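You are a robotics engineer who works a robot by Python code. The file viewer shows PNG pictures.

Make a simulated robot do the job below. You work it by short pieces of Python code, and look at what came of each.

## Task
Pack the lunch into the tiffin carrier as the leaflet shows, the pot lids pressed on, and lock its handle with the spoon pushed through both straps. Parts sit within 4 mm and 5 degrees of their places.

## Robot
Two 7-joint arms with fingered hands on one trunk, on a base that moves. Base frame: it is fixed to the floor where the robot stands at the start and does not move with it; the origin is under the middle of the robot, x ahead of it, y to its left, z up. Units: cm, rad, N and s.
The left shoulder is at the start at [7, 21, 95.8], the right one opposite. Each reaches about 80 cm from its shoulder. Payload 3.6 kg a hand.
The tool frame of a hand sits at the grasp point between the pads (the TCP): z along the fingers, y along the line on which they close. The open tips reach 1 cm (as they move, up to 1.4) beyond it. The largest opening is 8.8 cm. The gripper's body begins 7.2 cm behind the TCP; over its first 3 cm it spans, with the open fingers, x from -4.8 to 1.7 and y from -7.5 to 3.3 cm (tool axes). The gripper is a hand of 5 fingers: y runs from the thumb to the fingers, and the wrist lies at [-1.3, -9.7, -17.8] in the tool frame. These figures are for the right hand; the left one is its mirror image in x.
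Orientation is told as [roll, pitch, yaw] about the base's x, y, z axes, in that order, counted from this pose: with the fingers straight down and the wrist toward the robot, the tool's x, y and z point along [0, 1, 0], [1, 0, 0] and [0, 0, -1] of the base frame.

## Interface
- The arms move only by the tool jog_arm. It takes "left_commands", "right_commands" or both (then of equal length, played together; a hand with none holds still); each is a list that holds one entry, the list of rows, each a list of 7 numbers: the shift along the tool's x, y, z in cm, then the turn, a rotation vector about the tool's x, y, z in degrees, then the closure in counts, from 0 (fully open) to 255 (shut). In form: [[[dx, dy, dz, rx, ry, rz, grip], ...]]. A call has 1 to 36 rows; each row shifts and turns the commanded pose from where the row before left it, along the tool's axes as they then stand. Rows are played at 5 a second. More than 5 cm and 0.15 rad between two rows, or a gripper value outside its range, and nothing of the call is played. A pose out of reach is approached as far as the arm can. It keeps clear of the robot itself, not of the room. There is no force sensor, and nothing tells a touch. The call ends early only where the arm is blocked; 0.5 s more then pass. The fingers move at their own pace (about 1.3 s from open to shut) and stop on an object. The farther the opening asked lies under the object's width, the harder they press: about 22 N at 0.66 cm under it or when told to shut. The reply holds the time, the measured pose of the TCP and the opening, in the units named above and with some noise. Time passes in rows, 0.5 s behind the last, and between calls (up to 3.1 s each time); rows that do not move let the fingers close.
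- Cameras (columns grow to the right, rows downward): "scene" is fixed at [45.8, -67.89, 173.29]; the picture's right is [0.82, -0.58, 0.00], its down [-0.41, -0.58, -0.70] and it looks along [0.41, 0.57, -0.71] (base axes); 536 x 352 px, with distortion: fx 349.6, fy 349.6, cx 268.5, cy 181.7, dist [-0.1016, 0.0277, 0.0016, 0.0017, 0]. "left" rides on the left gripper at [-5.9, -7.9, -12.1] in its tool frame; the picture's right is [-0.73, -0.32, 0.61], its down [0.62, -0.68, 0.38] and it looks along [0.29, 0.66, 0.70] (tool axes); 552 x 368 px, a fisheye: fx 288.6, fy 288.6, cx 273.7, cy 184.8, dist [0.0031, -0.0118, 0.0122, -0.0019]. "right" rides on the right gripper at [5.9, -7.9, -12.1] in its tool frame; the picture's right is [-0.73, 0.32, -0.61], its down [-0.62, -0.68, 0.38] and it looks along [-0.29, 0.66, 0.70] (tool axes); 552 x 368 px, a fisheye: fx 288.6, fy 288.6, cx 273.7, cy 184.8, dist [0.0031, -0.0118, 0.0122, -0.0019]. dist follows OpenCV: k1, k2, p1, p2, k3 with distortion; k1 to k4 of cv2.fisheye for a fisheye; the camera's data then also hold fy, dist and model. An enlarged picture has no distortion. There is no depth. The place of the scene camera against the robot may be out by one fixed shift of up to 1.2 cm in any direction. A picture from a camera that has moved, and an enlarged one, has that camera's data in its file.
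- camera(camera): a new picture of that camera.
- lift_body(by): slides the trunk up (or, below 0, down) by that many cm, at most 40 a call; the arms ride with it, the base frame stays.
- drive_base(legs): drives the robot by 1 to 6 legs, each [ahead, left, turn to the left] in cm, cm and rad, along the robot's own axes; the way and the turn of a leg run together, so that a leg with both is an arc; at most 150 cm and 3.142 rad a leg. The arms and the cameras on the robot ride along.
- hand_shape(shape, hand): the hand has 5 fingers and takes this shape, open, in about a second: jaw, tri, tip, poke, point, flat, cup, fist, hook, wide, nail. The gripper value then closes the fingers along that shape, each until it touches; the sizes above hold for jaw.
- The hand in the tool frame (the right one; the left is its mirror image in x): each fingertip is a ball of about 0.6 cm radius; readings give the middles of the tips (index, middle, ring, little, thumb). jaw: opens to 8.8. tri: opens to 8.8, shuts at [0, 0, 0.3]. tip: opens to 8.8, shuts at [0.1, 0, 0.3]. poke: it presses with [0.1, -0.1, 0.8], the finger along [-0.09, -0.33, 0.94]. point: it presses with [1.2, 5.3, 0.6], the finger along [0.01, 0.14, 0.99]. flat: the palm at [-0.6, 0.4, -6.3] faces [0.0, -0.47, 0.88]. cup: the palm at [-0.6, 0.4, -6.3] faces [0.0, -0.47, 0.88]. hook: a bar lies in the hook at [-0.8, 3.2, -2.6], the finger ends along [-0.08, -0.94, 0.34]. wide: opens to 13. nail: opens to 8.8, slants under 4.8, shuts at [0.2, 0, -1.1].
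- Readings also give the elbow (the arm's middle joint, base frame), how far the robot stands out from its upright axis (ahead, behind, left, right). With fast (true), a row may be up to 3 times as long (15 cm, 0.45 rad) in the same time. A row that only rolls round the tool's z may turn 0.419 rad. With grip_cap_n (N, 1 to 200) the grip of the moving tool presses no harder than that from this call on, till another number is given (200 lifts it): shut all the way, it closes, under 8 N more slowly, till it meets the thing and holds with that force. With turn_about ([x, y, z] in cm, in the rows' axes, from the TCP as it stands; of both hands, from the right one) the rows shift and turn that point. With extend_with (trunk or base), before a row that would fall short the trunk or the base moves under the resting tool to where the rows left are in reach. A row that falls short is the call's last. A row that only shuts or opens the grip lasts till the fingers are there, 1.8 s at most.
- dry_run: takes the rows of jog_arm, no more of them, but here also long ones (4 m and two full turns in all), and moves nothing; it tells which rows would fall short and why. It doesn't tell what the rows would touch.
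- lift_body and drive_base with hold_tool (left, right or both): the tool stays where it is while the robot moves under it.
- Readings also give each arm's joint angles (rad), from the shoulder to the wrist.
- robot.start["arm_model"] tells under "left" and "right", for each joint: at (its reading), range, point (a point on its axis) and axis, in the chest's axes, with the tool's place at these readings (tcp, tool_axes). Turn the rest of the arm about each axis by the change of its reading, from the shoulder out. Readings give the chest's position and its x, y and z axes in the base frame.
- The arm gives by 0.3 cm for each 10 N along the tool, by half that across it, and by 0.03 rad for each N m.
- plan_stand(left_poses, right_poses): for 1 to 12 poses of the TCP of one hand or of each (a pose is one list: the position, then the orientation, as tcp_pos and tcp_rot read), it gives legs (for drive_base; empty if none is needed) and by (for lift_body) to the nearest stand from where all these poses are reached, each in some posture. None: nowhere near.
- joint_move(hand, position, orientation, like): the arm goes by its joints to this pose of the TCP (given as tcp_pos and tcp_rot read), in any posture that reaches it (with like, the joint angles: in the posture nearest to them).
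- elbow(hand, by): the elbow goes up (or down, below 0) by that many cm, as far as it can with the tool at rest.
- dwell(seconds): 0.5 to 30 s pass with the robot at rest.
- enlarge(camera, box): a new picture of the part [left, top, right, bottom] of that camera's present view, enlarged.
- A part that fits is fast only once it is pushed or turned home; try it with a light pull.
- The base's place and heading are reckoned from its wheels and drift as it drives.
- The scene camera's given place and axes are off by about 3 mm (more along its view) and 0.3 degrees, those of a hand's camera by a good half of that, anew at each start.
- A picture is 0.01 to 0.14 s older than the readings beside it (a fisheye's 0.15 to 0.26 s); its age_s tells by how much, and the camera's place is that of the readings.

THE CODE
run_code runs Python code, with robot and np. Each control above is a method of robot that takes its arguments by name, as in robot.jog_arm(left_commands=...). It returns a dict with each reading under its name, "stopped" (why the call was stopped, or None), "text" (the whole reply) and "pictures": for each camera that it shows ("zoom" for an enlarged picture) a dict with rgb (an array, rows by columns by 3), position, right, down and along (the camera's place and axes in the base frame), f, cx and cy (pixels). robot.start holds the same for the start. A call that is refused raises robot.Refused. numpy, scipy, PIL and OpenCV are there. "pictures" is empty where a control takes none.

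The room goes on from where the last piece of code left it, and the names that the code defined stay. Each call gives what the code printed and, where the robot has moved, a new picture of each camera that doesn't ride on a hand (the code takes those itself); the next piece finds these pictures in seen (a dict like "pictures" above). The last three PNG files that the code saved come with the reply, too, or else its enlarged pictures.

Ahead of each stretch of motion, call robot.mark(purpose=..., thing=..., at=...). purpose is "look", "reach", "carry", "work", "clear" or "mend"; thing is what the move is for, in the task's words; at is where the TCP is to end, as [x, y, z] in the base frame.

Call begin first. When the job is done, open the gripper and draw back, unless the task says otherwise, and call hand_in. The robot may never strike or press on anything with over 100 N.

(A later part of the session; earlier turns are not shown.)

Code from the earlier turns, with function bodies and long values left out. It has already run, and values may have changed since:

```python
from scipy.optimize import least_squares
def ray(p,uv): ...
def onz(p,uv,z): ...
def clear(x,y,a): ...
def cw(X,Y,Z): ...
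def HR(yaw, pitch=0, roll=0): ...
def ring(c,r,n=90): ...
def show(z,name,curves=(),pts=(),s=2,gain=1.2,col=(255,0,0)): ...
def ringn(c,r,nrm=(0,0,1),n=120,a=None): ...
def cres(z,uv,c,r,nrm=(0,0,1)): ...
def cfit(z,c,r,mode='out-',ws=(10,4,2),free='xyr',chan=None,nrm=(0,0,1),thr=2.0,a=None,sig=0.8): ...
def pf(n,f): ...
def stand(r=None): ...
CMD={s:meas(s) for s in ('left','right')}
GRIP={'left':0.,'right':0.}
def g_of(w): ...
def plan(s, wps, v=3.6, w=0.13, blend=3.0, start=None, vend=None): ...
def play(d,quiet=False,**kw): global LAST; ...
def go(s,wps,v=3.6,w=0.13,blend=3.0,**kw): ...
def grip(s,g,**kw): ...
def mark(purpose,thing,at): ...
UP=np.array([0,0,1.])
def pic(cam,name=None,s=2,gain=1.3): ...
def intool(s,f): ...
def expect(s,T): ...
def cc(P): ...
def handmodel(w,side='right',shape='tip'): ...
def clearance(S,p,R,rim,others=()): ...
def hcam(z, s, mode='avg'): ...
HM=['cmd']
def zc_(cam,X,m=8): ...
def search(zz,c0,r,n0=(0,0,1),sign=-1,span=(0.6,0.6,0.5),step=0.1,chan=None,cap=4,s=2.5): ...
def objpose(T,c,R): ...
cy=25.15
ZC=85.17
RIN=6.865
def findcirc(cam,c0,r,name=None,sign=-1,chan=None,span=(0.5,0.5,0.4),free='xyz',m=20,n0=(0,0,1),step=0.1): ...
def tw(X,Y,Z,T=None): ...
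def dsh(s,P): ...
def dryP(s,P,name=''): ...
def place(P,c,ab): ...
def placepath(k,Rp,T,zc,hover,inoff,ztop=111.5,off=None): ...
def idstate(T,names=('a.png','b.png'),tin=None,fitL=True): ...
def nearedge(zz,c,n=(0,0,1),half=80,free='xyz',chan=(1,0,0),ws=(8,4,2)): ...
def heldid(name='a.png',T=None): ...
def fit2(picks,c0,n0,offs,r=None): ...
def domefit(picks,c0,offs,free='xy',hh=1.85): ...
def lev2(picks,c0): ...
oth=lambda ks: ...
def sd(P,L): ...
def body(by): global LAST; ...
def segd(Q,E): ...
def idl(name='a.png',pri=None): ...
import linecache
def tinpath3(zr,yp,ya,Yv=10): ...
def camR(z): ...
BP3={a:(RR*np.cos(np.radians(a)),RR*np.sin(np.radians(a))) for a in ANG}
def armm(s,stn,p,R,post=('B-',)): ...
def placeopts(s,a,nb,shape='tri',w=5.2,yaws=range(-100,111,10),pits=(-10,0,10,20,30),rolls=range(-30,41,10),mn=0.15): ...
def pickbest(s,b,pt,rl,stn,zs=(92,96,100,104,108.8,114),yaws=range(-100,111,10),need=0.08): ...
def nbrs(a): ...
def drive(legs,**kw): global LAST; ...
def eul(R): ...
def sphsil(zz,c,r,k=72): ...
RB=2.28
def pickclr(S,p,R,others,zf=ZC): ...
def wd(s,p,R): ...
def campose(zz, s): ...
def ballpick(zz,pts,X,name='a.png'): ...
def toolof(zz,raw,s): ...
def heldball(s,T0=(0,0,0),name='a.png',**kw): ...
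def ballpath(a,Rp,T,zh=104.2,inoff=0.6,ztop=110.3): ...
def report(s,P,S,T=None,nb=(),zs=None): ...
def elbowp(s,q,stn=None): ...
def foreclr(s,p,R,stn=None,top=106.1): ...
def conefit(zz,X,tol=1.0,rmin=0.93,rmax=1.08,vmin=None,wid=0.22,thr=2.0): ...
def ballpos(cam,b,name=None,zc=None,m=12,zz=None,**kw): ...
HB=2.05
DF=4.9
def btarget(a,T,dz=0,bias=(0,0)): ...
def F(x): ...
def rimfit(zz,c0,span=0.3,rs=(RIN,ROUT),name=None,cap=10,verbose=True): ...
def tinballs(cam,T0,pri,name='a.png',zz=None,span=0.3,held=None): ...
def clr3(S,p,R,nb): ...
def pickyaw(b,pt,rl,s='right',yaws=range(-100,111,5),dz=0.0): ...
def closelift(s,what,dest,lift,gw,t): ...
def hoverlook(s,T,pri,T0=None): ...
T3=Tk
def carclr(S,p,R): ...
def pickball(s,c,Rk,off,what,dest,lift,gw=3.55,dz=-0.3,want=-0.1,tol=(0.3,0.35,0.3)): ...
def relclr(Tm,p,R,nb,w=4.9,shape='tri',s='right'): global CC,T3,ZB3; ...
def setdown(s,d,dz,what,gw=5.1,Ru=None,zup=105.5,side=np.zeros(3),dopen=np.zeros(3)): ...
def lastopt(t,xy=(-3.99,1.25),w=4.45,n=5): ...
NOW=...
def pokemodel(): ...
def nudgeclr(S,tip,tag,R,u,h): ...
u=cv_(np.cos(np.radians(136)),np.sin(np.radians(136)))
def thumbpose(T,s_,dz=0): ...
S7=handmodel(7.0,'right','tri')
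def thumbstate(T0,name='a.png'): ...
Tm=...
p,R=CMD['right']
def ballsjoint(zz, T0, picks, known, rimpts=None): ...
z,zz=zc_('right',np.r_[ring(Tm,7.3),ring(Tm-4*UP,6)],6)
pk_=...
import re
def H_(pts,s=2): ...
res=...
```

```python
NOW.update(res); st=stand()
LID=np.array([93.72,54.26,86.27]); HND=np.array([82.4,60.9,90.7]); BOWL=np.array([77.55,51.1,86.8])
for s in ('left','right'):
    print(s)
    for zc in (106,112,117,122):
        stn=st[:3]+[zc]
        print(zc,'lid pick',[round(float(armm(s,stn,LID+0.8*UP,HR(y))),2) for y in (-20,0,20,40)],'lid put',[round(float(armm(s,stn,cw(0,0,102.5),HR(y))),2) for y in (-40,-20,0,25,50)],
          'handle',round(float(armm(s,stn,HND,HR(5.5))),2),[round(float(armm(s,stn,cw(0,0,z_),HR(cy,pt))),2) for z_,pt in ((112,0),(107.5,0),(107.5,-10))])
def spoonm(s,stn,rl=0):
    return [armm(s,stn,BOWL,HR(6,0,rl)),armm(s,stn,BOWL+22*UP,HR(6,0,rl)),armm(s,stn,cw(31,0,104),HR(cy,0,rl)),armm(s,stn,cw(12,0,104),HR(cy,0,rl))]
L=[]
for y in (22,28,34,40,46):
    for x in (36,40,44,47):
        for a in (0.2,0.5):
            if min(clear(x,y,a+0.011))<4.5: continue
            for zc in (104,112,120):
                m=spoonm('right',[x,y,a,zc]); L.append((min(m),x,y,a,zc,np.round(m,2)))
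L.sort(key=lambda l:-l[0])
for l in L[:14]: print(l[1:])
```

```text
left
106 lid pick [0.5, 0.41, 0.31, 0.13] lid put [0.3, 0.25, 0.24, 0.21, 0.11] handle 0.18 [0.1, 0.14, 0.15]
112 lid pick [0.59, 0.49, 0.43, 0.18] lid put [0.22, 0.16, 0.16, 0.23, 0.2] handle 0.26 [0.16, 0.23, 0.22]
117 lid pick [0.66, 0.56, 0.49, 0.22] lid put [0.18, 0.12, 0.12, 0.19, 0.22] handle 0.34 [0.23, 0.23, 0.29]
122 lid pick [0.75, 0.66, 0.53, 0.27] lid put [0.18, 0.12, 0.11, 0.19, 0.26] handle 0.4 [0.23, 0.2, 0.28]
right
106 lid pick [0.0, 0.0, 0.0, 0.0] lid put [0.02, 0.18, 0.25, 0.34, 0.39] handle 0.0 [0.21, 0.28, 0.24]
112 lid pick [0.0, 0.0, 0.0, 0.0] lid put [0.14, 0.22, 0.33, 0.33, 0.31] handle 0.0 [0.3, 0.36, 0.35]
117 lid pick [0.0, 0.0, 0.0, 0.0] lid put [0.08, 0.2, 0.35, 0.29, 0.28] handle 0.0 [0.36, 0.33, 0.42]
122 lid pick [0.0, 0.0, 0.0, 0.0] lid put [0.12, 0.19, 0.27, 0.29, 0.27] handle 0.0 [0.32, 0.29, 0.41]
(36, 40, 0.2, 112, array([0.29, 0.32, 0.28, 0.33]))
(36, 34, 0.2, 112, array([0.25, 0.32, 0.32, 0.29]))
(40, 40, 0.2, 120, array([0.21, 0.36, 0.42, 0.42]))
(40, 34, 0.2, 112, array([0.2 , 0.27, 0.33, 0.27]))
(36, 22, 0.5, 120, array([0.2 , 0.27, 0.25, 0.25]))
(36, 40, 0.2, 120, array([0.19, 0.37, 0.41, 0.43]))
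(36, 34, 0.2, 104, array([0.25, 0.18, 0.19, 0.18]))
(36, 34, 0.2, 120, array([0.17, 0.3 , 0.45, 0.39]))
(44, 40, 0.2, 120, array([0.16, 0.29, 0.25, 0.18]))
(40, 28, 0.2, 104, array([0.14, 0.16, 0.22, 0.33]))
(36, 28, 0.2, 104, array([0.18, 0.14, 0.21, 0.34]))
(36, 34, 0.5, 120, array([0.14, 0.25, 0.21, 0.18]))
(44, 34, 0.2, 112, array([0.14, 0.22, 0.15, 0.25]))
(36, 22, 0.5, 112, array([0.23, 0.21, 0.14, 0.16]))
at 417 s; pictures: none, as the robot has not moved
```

```python
p,R=CMD['right']; OBS=(cw(21,3,110),HR(68))
W=[(p-0.3*u+0.5*UP,R,None,0.6),(p-0.3*u+4.5*UP,R,None,1.6),(cw(-1,-4,110),HR(cy+70,6,-5)),(cw(12,-1,111),HR(cy+55,2,0)),OBS]
PR=plan('right',W,blend=[0.3,1.5,3,4]); report('right',PR[:12],S7,nb=list(NOW))
mark('clear','the front left ball',OBS[0])
LAST=robot.hand_shape(shape='tri',hand='left'); GRIP['left']=0
Rl=HR(cy)
PL=plan('left',[(np.r_[LID[:2]+[-1,0],104],HR(15),g_of(4.2)),(LID+7*UP,Rl)],blend=5); PL=[(CMD['left'][0],CMD['left'][1],GRIP['left'])]*max(0,len(PR)-len(PL))+PL
print(len(PL),len(PR))
if dryP('right',PR) and dryP('left',PL):
    mark('reach','top lid',LID+0.9*UP)
    play({'right':PR,'left':PL})
    Tm,out=tinballs('right',T3,{162:NOW[162],90:NOW[90],234:NOW[234]},span=0.5)
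    z,zL=zc_('left',ring(LID,7.6),6); show(zL,'b.png',[ring(LID,7.01)[::2],ring(LID+1.3*UP,1.2)[::6]],gain=1.3)
```

```text
[ -4.3  -4.5 100.3] strap 0.8 wall 0.7 nb 0.1 ball 2.3 d 36 [0.47]
[ -4.3  -4.5 101.8] strap 0.9 wall 1.0 nb 0.7 ball 2.3 d 36 [0.46]
[ -4.2  -4.5 103.5] strap 1.0 wall 1.2 nb 1.9 ball 2.3 d 36 [0.45]
[ -3.3  -4.4 106. ] strap 1.1 wall 3.2 nb 4.1 ball 2.9 d 35 [0.4]
[ -1.3  -4.  108.9] strap 3.4 wall 6.0 nb 6.8 ball 4.9 d 33 [0.35]
[  1.8  -3.4 110.2] strap 5.1 wall 7.4 nb 8.6 ball 4.9 d 32 [0.31]
[  5.2  -2.6 110.5] strap 4.8 wall 8.2 nb 9.0 ball 2.8 d 32 [0.3]
[  8.6  -1.8 110.7] strap 4.5 wall 8.6 nb 9.0 ball 2.5 d 32 [0.3]
[ 12.   -0.8 110.8] strap 4.3 wall 8.6 nb 9.0 ball 4.1 d 33 [0.32]
[ 15.2   0.4 110.6] strap 5.7 wall 9.6 nb 9.0 ball 6.6 d 34 [0.37]
[ 18.2   1.8 110.3] strap 8.3 wall 11.4 nb 9.0 ball 9.1 d 35 [0.42]
[ 20.2   2.6 110.1] strap 10.3 wall 12.9 nb 9.0 ball 10.9 d 36 [0.46]
13 13
dry  every row is in reach
dry  every row is in reach
t 421.8 stopped None chest [49.91, 14.6, 122.64]
  right [99.07, 8.75, 110.18] [-0.2, 0.1, 68.1] w 6.96 q [2.12, 1.03, -2.06, 2.04, 1.86, -0.8, -0.08] elb [81.51, -26.01, 131.12]
  left [93.7, 54.26, 93.29] [-0.1, 0.1, 25.1] w 4.26 q [1.74, 1.13, -2.16, 2.02, 0.72, -0.97, 1.5] elb [62.07, 65.86, 123.59]
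  lag [-0.07  0.13  0.18] [-0.19 -0.17  0.12]
  lag [-0.02  0.    0.02] [-0.13  0.   -0.05]
rim [ 87.72  26.68 101.3 ] score 1.72
162 size [-2.89  0.89 -1.96] on z [-3.87  1.21] err [ 0.08 -0.08] n 44 e 0.83
90 size [ 0.2   4.07 -2.79] on z [0.14 4.1 ] err [ 0.14 -0.05] n 90 e 0.47
234 size [-2.57 -3.25 -2.85] on z [-2.57 -3.25] err [-0.13  0.11] n 84 e 0.41
at 422 s; pictures: scene, a.png, b.png
```

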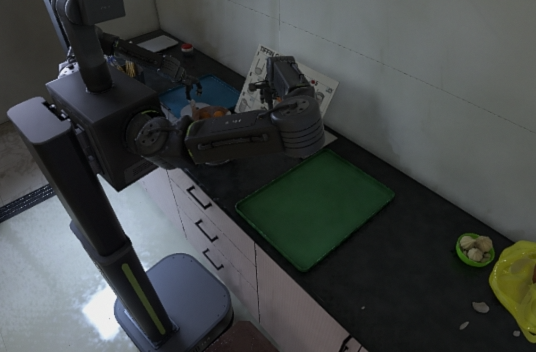

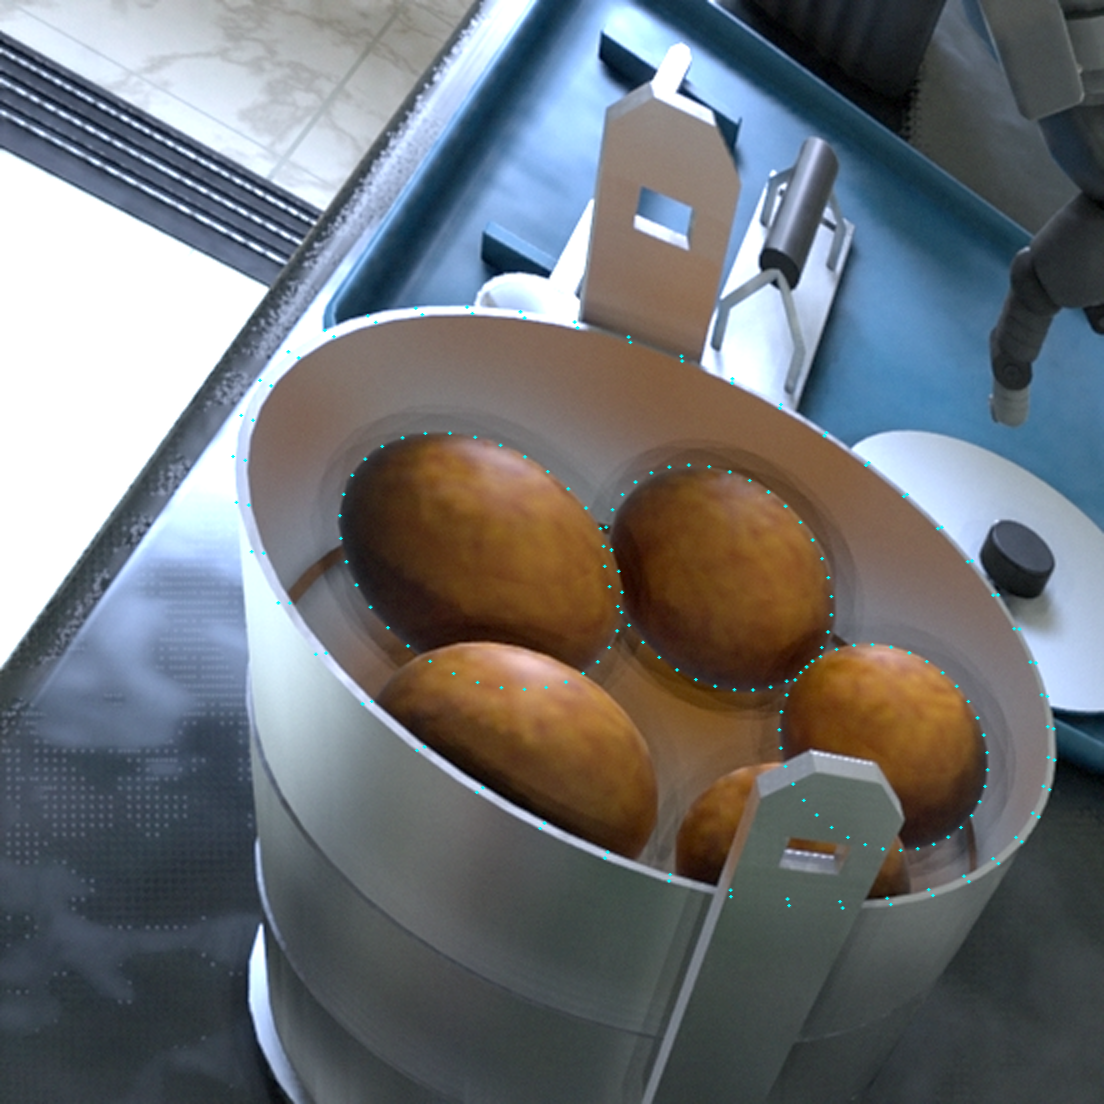

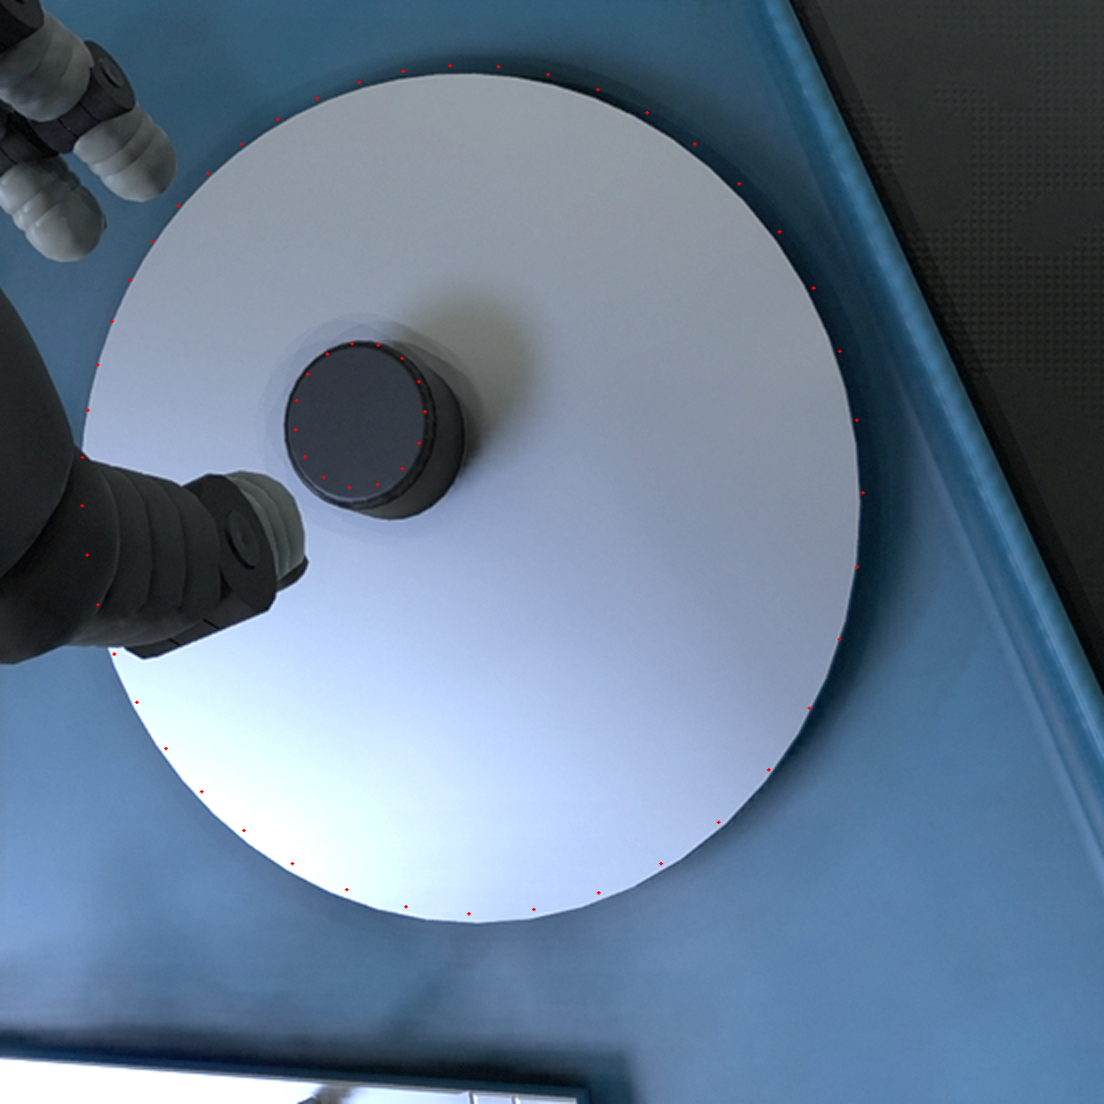

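```python
TR3=Tm.copy()
fl=cfit(zL,LID,7.01,mode='out-',ws=(8,3,2),free='xyz',sig=0.9); pf('lid',fl); LIDm=fl['c']
ktop=H_([(285,425),(292,385),(320,353),(360,341),(400,352),(428,385),(436,425),(428,465),(400,500),(360,511),(320,498),(295,467)])
kbot=H_([(445,380),(461,408),(465,440),(458,475),(438,505),(405,519),(385,519)])
o=least_squares(lambda x:np.r_[cres(zL,ktop,LIDm+x[0]*UP,x[1]),cres(zL,kbot,LIDm+x[2]*UP,x[1])],[1.3,1.3,0.0]); print(o.x,o.fun.std())
show(zL,'a.png',[ring(LIDm,7.01)[::2],ring(LIDm+o.x[0]*UP,o.x[1])[::4],ring(LIDm+o.x[2]*UP,o.x[1])[::4]],gain=1.3)
z,zh3=zc_('left',np.array([[79,70,86],[81,50,86],[86,50,86],[84,70,91],[83,55,92]]),8); show(zh3,'b.png',gain=1.0)
```

```text
lid c [93.602, 54.345, 86.195] r 7.010 n [0.0, 0.0] 109 0.14
[1.22 1.41 0.01] 0.5745141912373527
at 422 s; pictures: a.png, b.png
```

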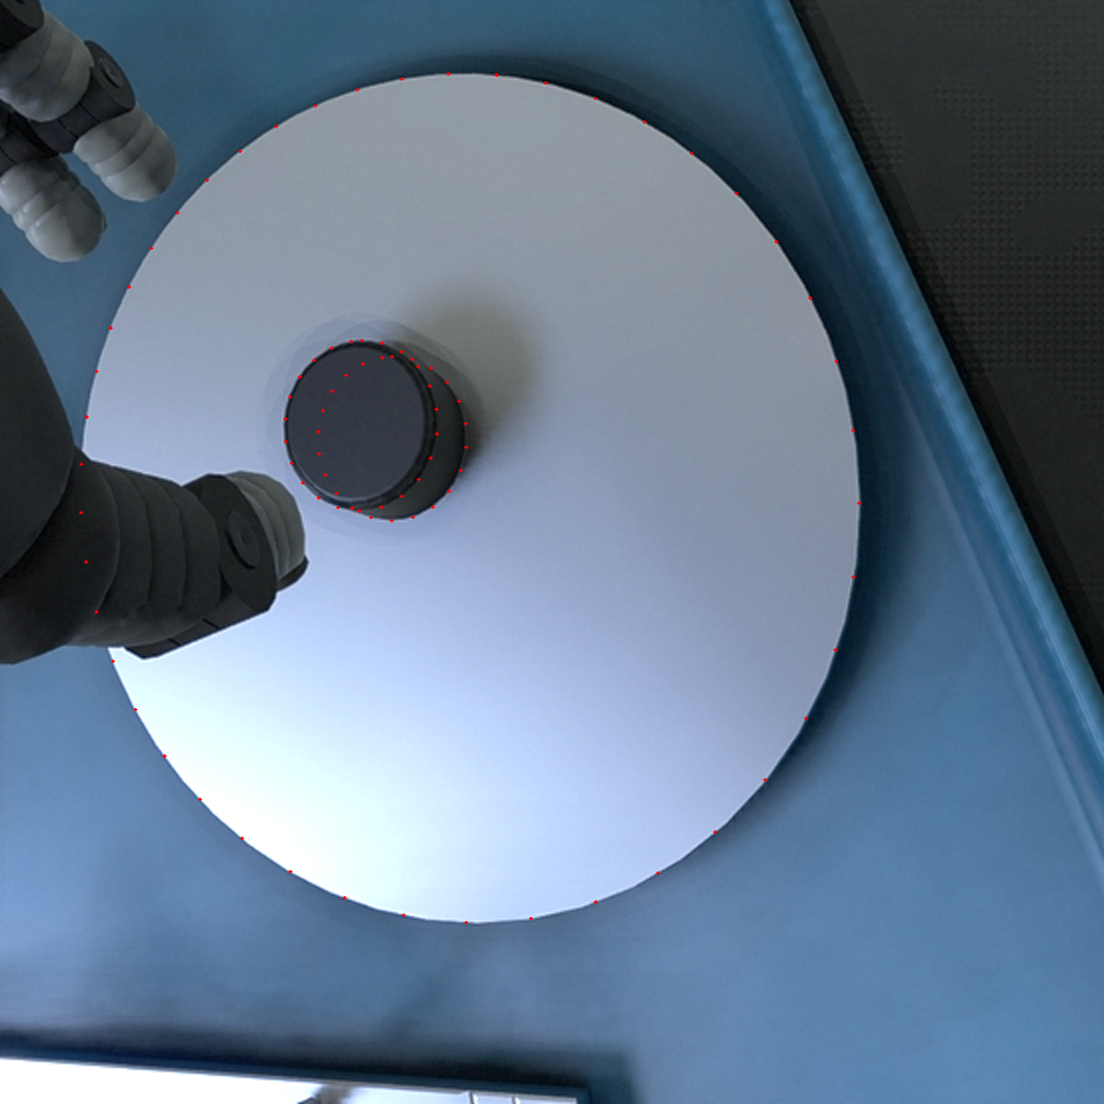

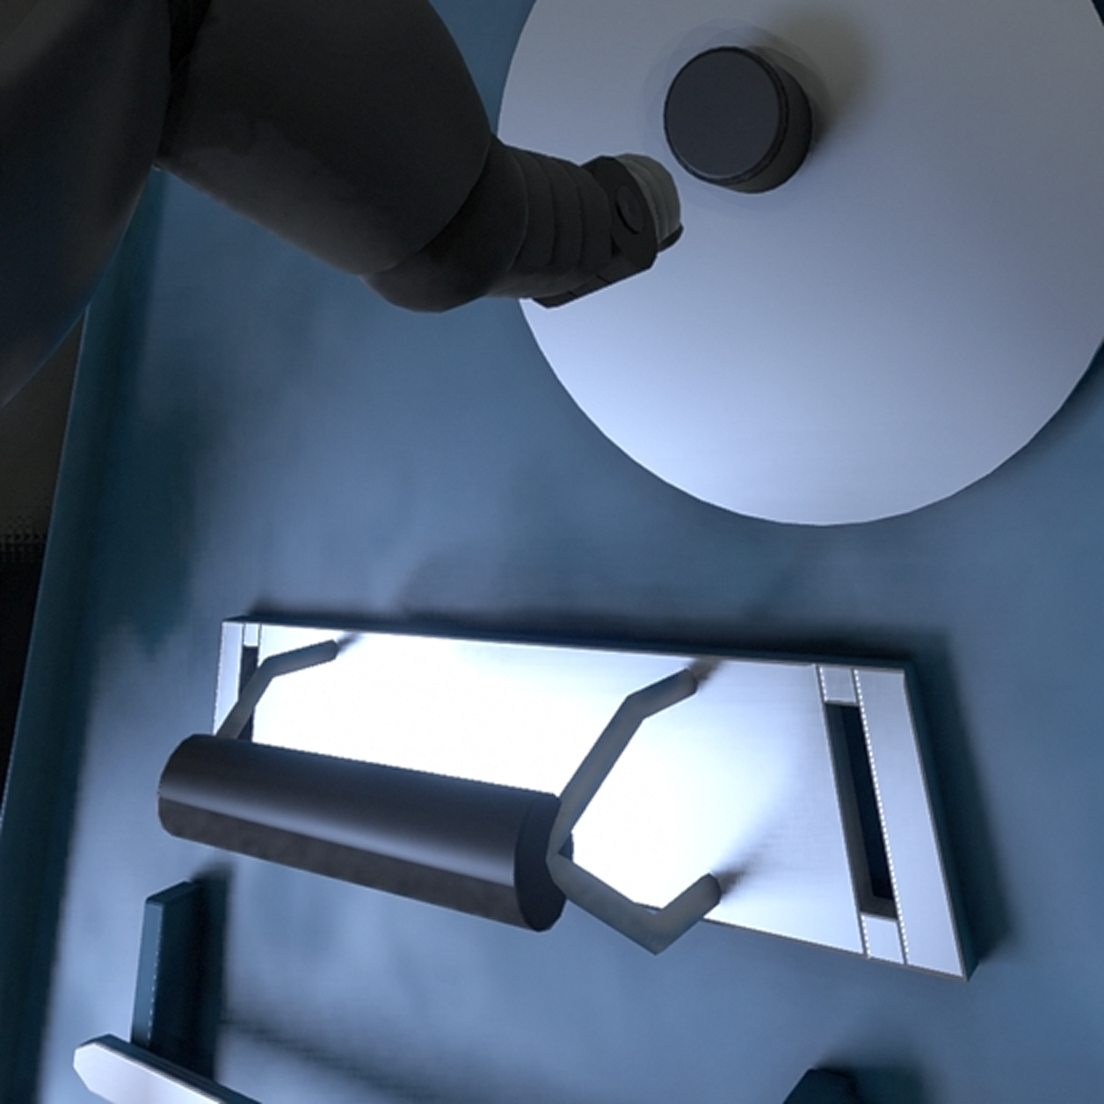

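```python
pk=LIDm+0.85*UP
mark('reach','top lid',pk)
go('left',[(pk+2*UP,Rl),(pk,Rl,None,0.7)],v=2,blend=0.6)
fl=findcirc('left',LIDm,7.01,name='a.png',sign=-1,span=(0.4,0.4,0.4),m=6); print(intool('left',fl),LAST['left_fingertips'])
```

```text
t 423.4 stopped None chest [49.91, 14.59, 122.64]
  left [93.53, 54.3, 87.09] [-0.2, 0.1, 25.1] w 4.26 q [1.56, 1.07, -2.15, 1.92, 0.55, -0.89, 1.62] elb [63.27, 64.93, 120.9]
  lag [-0.07 -0.05  0.04] [-0.18 -0.02 -0.05]
left c [93.652, 54.333, 86.145] r 7.010 n [0.0, 0.0] 92 0.21
(array([-0.03,  0.04,  0.9 ]), array([ 0.,  0., -1.])) [[-0.7, 2.66, 0.28], [0.78, 2.66, 0.23], [2.11, -0.61, -4.66], [3.18, -0.63, -5.07], [0.02, -2.77, 0.24]]
at 423 s; pictures: scene, a.png
```

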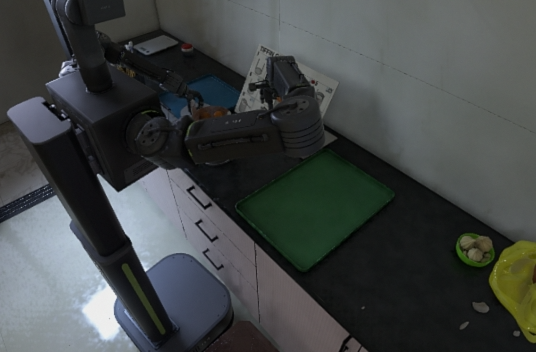

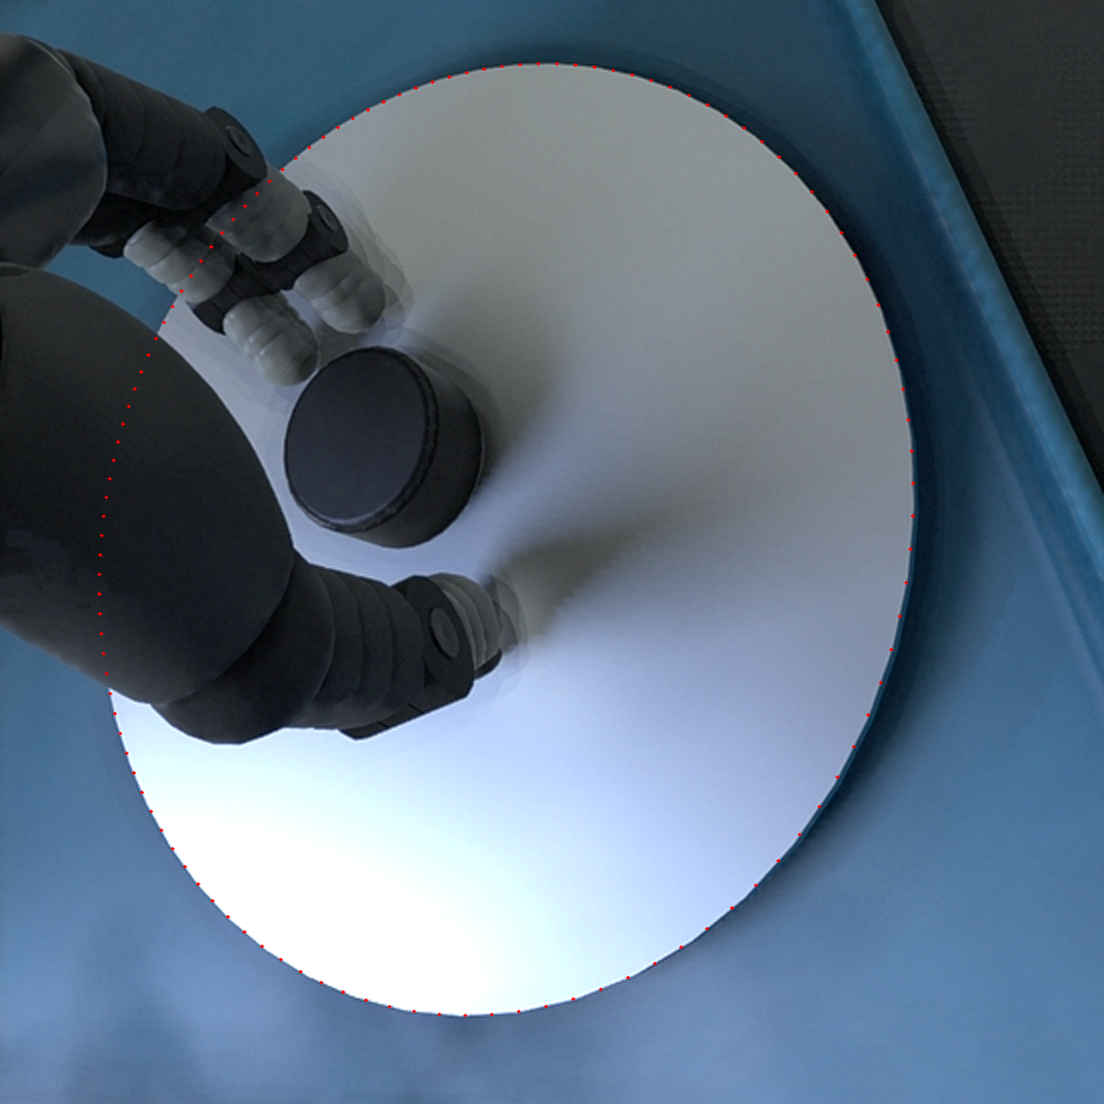

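```python
grip('left',g_of(1.7),grip_cap_n=12)
p,R=CMD['left']; mark('carry','top lid',cw(0,0,T3[2]+1.1))
go('left',[(p+3.5*UP,R)],v=1.6); print(LAST['left_fingertips'])
def lidfit(cam,c0,n0=UP,name='a.png',span=0.3,free='xyzab',zz=None):
    if zz is None: z,zz=zc_(cam,ringn(c0,7.4,n0),6)
    c=search(zz,c0,7.01,n0,-1,(span,span,span),0.1); f=cfit(zz,c,7.01,mode='out-',ws=(6,3),free='xyz',nrm=n0,sig=0.9,thr=1.2); f=cfit(zz,f['c'],7.01,mode='out-',ws=(3,2),free=free,nrm=n0,sig=0.9,thr=1.2); f['z']=zz; pf('lid '+cam,f)
    if name: show(zz,name,[ringn(f['c'],7.01,f['n'])[::2],ringn(f['c']+1.22*f['n'],1.41,f['n'])[::5]],gain=1.3)
    return f
fl=lidfit('left',CMD['left'][0]-0.9*UP); TL=intool('left',fl); print(TL)
```

```text
t 424.7 stopped None chest [49.93, 14.6, 122.64]
  left [93.56, 54.27, 87.08] [-0.2, 0.1, 25.1] w 2.42 q [1.56, 1.07, -2.15, 1.92, 0.55, -0.89, 1.62] elb [63.77, 65.13, 120.86]
  lag [-0.04 -0.08  0.03] [-0.18 -0.02 -0.05]
t 425.8 stopped None chest [49.92, 14.6, 122.63]
  left [93.63, 54.38, 90.47] [-0.1, 0.1, 25.1] w 2.33 q [1.63, 1.12, -2.13, 1.97, 0.64, -0.94, 1.54] elb [62.6, 65.45, 121.85]
  lag [ 0.03  0.03 -0.08] [-0.13  0.   -0.05]
[[-0.77, 1.82, 0.25], [0.76, 1.67, 0.29], [2.15, -0.48, -5.53], [3.09, -0.45, -5.9], [0.03, -1.6, 0.18]]
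lid left c [93.676, 54.369, 89.68] r 7.010 n [0.007, 0.008] 94 0.11
(array([-0.01,  0.08,  0.87]), array([ 0.  ,  0.01, -1.  ]))
at 426 s; pictures: scene, a.png
```

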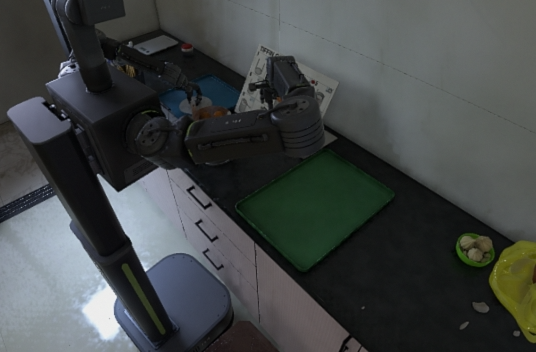

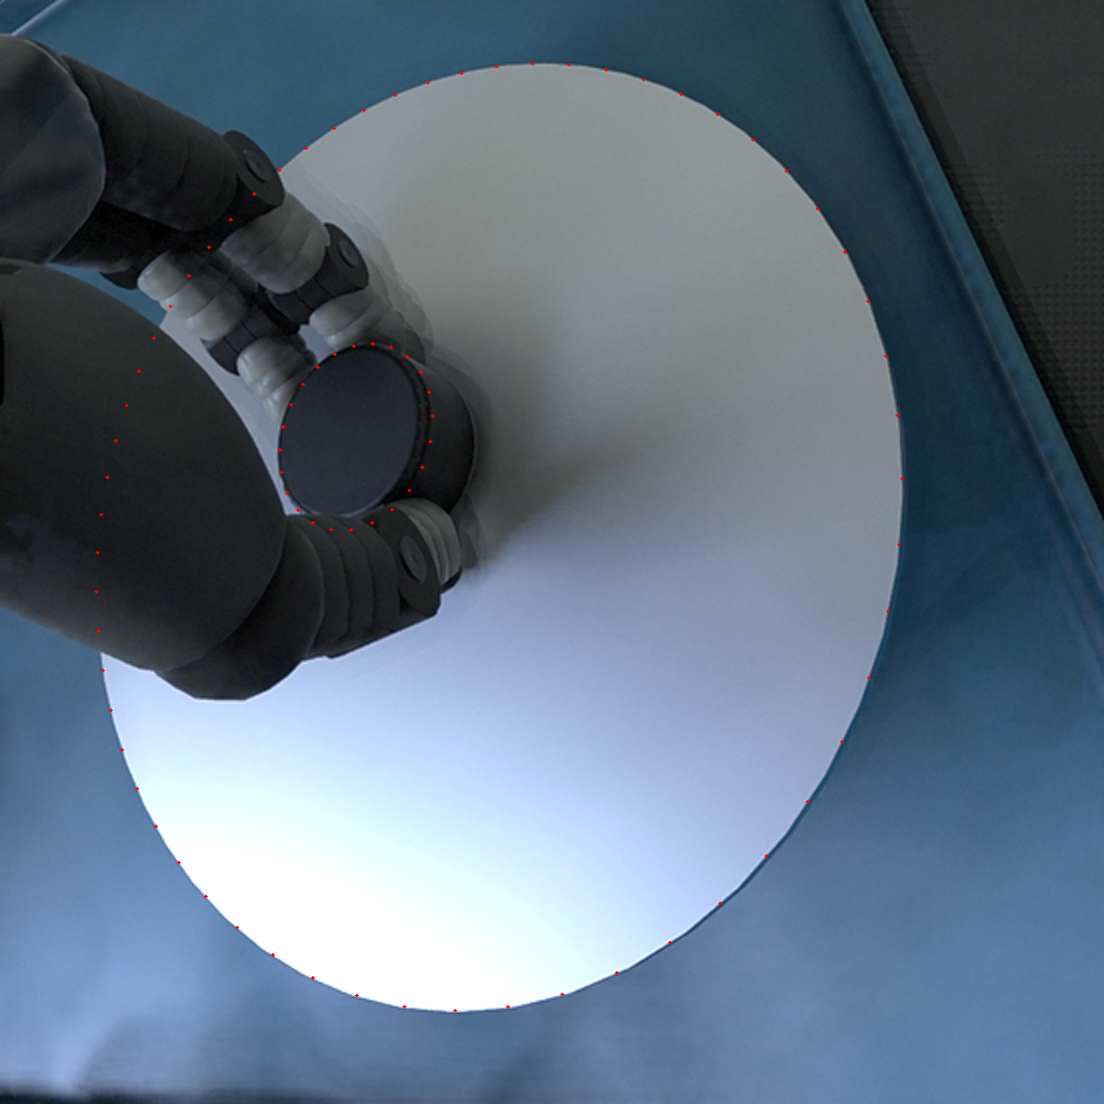

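```python
import inspect
p=pic('scene','a.png',2,1.1); p=pic('left','b.png'); p=pic('right','c.png')
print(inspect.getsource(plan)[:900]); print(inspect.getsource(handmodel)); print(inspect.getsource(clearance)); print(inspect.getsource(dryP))
```

```text
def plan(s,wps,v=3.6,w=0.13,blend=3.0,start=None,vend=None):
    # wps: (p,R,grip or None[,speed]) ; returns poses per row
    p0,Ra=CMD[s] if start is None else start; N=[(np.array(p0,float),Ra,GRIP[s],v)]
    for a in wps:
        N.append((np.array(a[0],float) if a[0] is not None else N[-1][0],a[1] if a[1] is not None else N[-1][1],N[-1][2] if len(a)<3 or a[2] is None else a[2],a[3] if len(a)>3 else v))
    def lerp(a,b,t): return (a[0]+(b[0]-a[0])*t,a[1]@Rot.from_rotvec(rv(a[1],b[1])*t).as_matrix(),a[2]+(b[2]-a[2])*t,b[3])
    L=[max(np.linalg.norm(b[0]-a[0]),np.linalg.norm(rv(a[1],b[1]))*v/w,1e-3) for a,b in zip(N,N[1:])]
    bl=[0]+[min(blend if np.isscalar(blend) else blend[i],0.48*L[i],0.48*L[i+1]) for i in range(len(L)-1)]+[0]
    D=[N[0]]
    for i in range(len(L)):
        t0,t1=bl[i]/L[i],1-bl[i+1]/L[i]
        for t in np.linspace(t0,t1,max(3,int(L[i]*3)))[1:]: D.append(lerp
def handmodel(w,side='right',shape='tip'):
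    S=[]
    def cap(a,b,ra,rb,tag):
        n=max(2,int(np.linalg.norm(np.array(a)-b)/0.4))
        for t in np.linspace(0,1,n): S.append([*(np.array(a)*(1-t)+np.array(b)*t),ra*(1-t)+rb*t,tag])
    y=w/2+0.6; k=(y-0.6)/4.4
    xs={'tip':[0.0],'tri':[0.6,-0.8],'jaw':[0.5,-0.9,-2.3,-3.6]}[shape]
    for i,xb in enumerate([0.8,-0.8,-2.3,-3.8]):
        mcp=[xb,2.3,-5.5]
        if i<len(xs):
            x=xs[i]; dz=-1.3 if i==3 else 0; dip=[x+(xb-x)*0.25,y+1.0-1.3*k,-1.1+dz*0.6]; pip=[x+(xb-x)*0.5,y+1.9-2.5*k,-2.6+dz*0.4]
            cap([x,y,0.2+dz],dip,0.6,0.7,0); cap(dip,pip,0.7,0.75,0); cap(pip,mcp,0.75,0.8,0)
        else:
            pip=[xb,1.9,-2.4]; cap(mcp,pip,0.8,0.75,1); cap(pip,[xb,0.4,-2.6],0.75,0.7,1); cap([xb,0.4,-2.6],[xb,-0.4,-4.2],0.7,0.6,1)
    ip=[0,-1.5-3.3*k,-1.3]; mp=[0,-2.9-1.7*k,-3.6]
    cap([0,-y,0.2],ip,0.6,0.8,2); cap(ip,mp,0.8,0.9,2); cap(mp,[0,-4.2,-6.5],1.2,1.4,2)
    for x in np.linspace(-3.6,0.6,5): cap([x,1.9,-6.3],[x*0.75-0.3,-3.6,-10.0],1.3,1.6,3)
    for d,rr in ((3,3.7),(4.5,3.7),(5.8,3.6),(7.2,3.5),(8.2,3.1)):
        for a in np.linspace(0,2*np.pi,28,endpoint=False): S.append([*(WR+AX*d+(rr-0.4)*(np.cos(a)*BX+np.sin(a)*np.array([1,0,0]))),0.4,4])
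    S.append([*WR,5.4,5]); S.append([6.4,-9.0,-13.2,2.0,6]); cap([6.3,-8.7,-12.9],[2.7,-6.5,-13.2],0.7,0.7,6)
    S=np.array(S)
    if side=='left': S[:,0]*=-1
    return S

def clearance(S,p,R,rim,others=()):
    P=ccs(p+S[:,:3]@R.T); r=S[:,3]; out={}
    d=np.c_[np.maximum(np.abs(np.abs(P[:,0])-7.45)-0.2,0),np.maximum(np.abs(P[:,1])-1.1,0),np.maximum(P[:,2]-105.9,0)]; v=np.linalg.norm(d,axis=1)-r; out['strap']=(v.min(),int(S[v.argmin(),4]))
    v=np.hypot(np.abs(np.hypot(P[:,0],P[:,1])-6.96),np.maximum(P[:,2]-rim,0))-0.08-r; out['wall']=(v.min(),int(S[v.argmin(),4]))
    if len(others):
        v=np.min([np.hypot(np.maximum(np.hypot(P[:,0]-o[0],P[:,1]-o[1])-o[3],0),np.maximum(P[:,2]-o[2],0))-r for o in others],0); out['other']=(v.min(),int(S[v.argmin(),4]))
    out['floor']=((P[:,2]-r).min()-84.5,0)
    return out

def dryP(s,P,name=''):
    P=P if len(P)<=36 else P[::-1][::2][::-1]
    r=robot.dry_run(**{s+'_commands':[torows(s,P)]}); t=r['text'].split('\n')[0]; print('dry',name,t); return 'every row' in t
at 426 s; pictures: a.png, b.png, c.png
```

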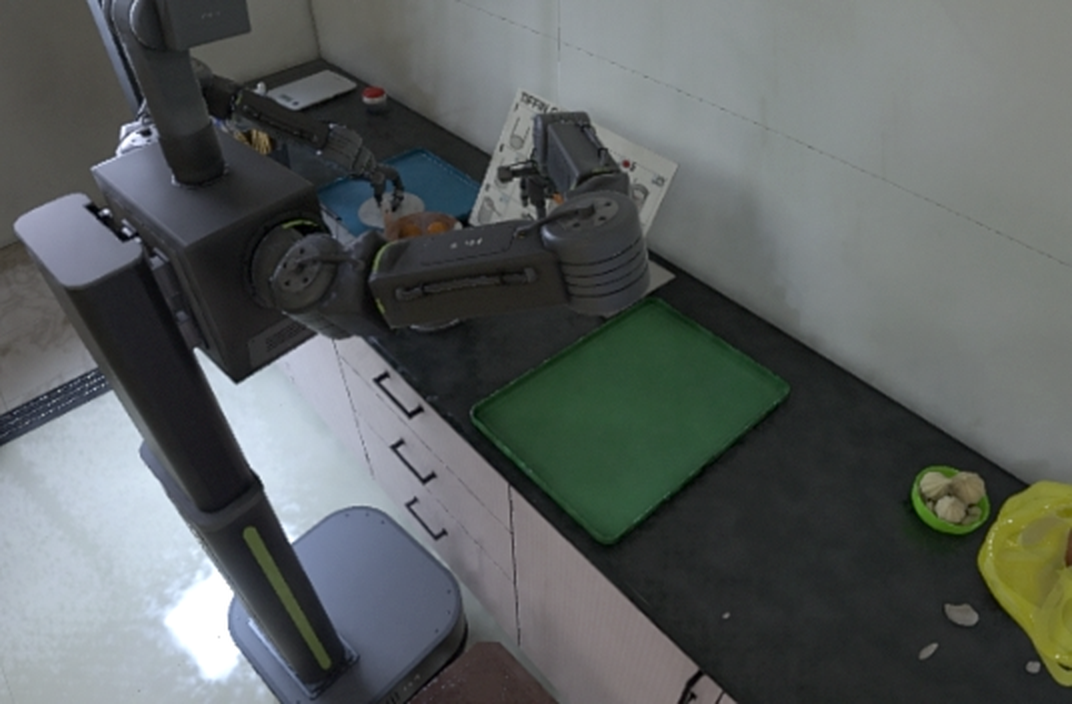

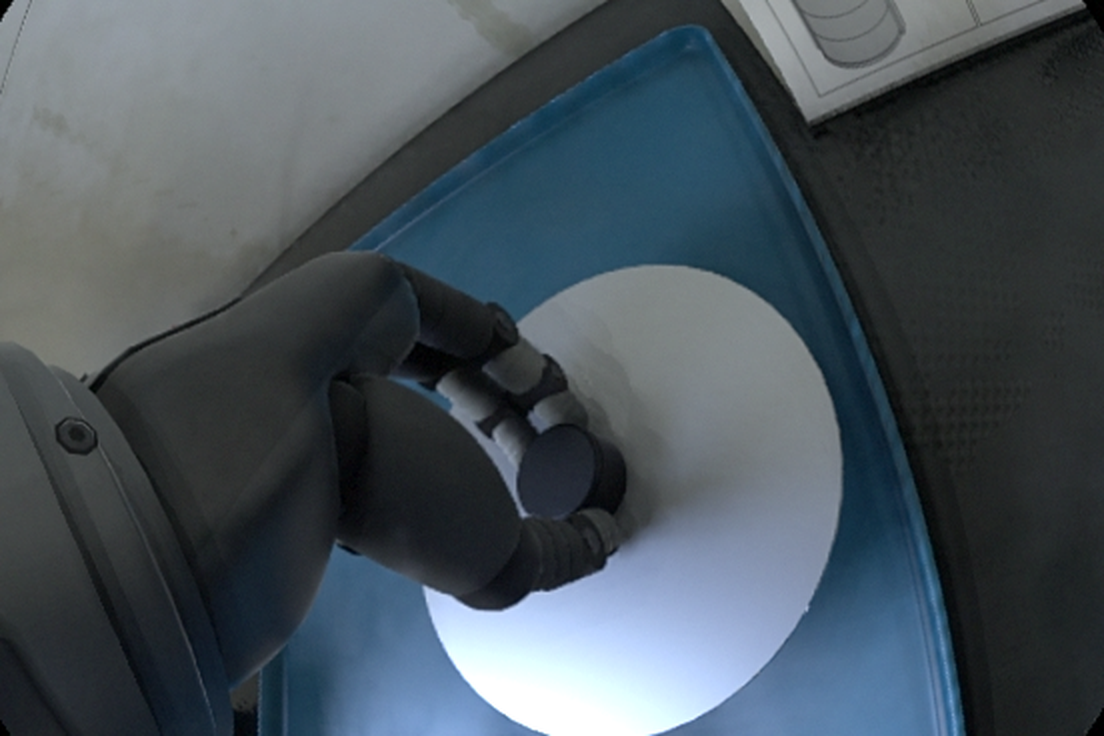

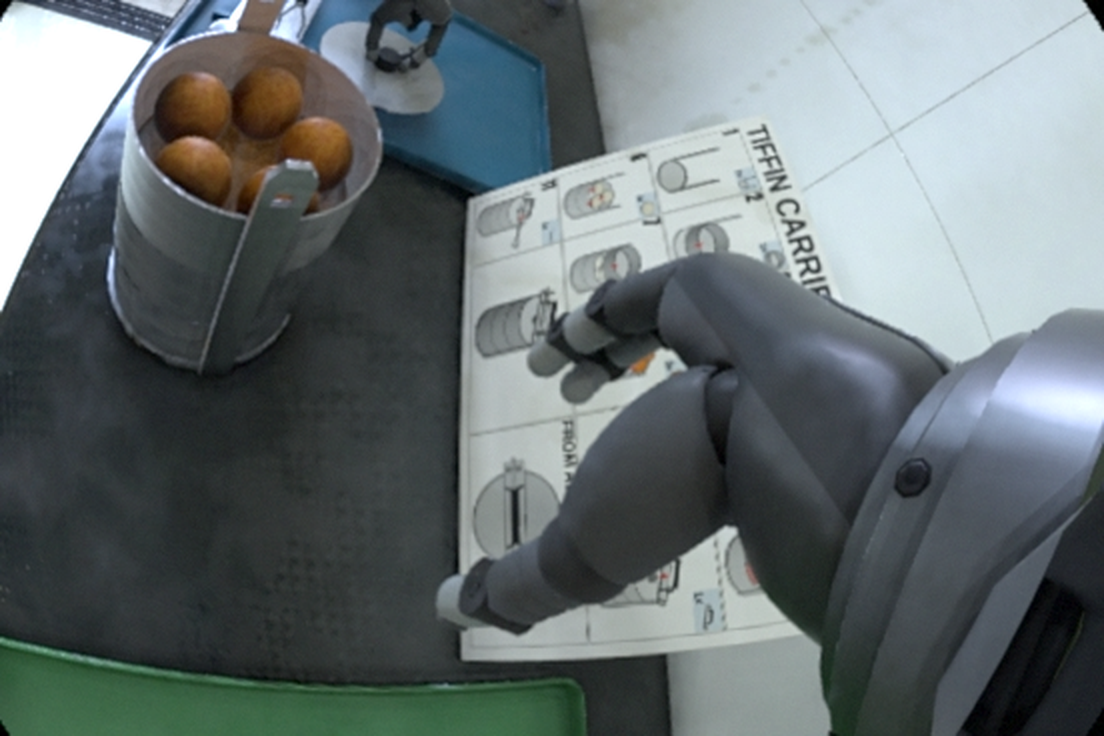

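```python
Rl=CMD['left'][1]
def lidp(X,Y,Z): return objpose(TL,cw(X,Y,Z),Rl)
print(cc(expect('left',TL)[0]))
c0=cc(expect('left',TL)[0])
wps=[(lidp(c0[0]+0.5,c0[1]-0.5,97),Rl),(lidp(-12,12.0,104.0),Rl),(lidp(-2.0,9.5,104.2),Rl),(lidp(0,6.8,103.9),Rl),(lidp(0,4.0,103.6),Rl,None,1.5)]
P=plan('left',wps,v=3.4,blend=4.0)
S=handmodel(2.3,'left','tri')
def lidclr(c):
    c=cc(c); out=[]
    for sx in (-1,1):
        q=np.array([np.clip(c[0],min(sx*7.23,sx*7.63),max(sx*7.23,sx*7.63)),np.clip(c[1],-1.1,1.1)]); out.append(np.linalg.norm(q-c[:2])-7.01)
    return min(out),max(np.hypot(c[0],c[1])-14.1,c[2]-0.6-T3[2])
for p,R,g in P:
    c=p+R@TL[0]
    print(cc(c).round(1),np.round(lidclr(c),2),'hand %.1f'%carclr(S,p,R),'d %.0f'%wd('left',p,R),'m %.2f'%armm('left',stand(),p,R), c.round(1))
dryP('left',P)
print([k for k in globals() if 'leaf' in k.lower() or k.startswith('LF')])
```

```text
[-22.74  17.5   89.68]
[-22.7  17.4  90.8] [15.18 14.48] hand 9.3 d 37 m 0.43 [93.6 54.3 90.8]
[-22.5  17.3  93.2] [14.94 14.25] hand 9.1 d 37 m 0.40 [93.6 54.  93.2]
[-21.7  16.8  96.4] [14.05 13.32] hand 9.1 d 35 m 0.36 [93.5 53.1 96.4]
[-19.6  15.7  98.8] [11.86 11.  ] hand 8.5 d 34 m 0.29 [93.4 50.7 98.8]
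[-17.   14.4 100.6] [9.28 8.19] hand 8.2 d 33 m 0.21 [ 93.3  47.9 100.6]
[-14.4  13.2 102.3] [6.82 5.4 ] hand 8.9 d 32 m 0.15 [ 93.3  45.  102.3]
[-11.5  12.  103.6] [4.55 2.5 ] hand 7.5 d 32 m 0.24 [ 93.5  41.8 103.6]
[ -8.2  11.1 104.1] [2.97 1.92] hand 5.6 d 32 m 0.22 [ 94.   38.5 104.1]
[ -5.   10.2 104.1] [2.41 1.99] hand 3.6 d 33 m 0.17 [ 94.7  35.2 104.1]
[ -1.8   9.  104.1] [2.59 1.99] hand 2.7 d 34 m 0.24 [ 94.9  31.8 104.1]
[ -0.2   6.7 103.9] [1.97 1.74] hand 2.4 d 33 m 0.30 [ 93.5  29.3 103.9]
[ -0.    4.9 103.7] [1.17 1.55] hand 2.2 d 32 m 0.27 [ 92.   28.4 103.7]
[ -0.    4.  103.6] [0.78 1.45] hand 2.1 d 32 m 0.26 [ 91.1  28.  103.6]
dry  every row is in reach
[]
at 426 s; pictures: scene
```

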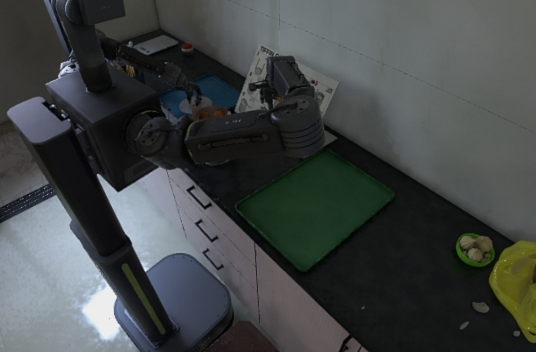

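```python
pr=hcam(robot.camera(camera='right')['pictures']['right'],'right',HM[0])
a=onz(pr,H_((468,197)),ZC+0.2); b=onz(pr,H_((462,658)),ZC+0.2); print(a,b)
if min(a[0],b[0])>101:
    mark('carry','top lid',lidp(0,0,T3[2]+0.15))
    play({'left':P})
    fl=lidfit('left',*expect('left',TL),name='a.png'); print(intool('left',fl))
    fr=lidfit('right',*expect('left',TL),name='b.png',span=0.5); print(cc(fl['c']),cc(fr['c']))
```

```text
[107.6   46.01  85.37] [111.56   3.98  85.37]
t 429.5 stopped None chest [49.95, 14.52, 122.5]
  left [91.14, 28.02, 104.65] [-0.1, 0.1, 25.1] w 1.76 q [2.2, 0.32, -2.17, 2.24, 1.23, -1.24, 2.19] elb [75.36, 48.6, 139.0]
  lag [ 0.09 -0.01  0.18] [-0.13  0.   -0.05]
lid left c [91.178, 28.122, 103.422] r 7.010 n [0.01, 0.002] 11 0.36
(array([0.03, 0.16, 1.04]), array([-0.  ,  0.01, -1.  ]))
lid right c [90.556, 29.136, 103.342] r 7.010 n [-0.008, -0.014] 8 0.27
[ -0.04   4.08 103.42] [ -1.22   3.95 103.34]
at 430 s; pictures: scene, a.png, b.png
```

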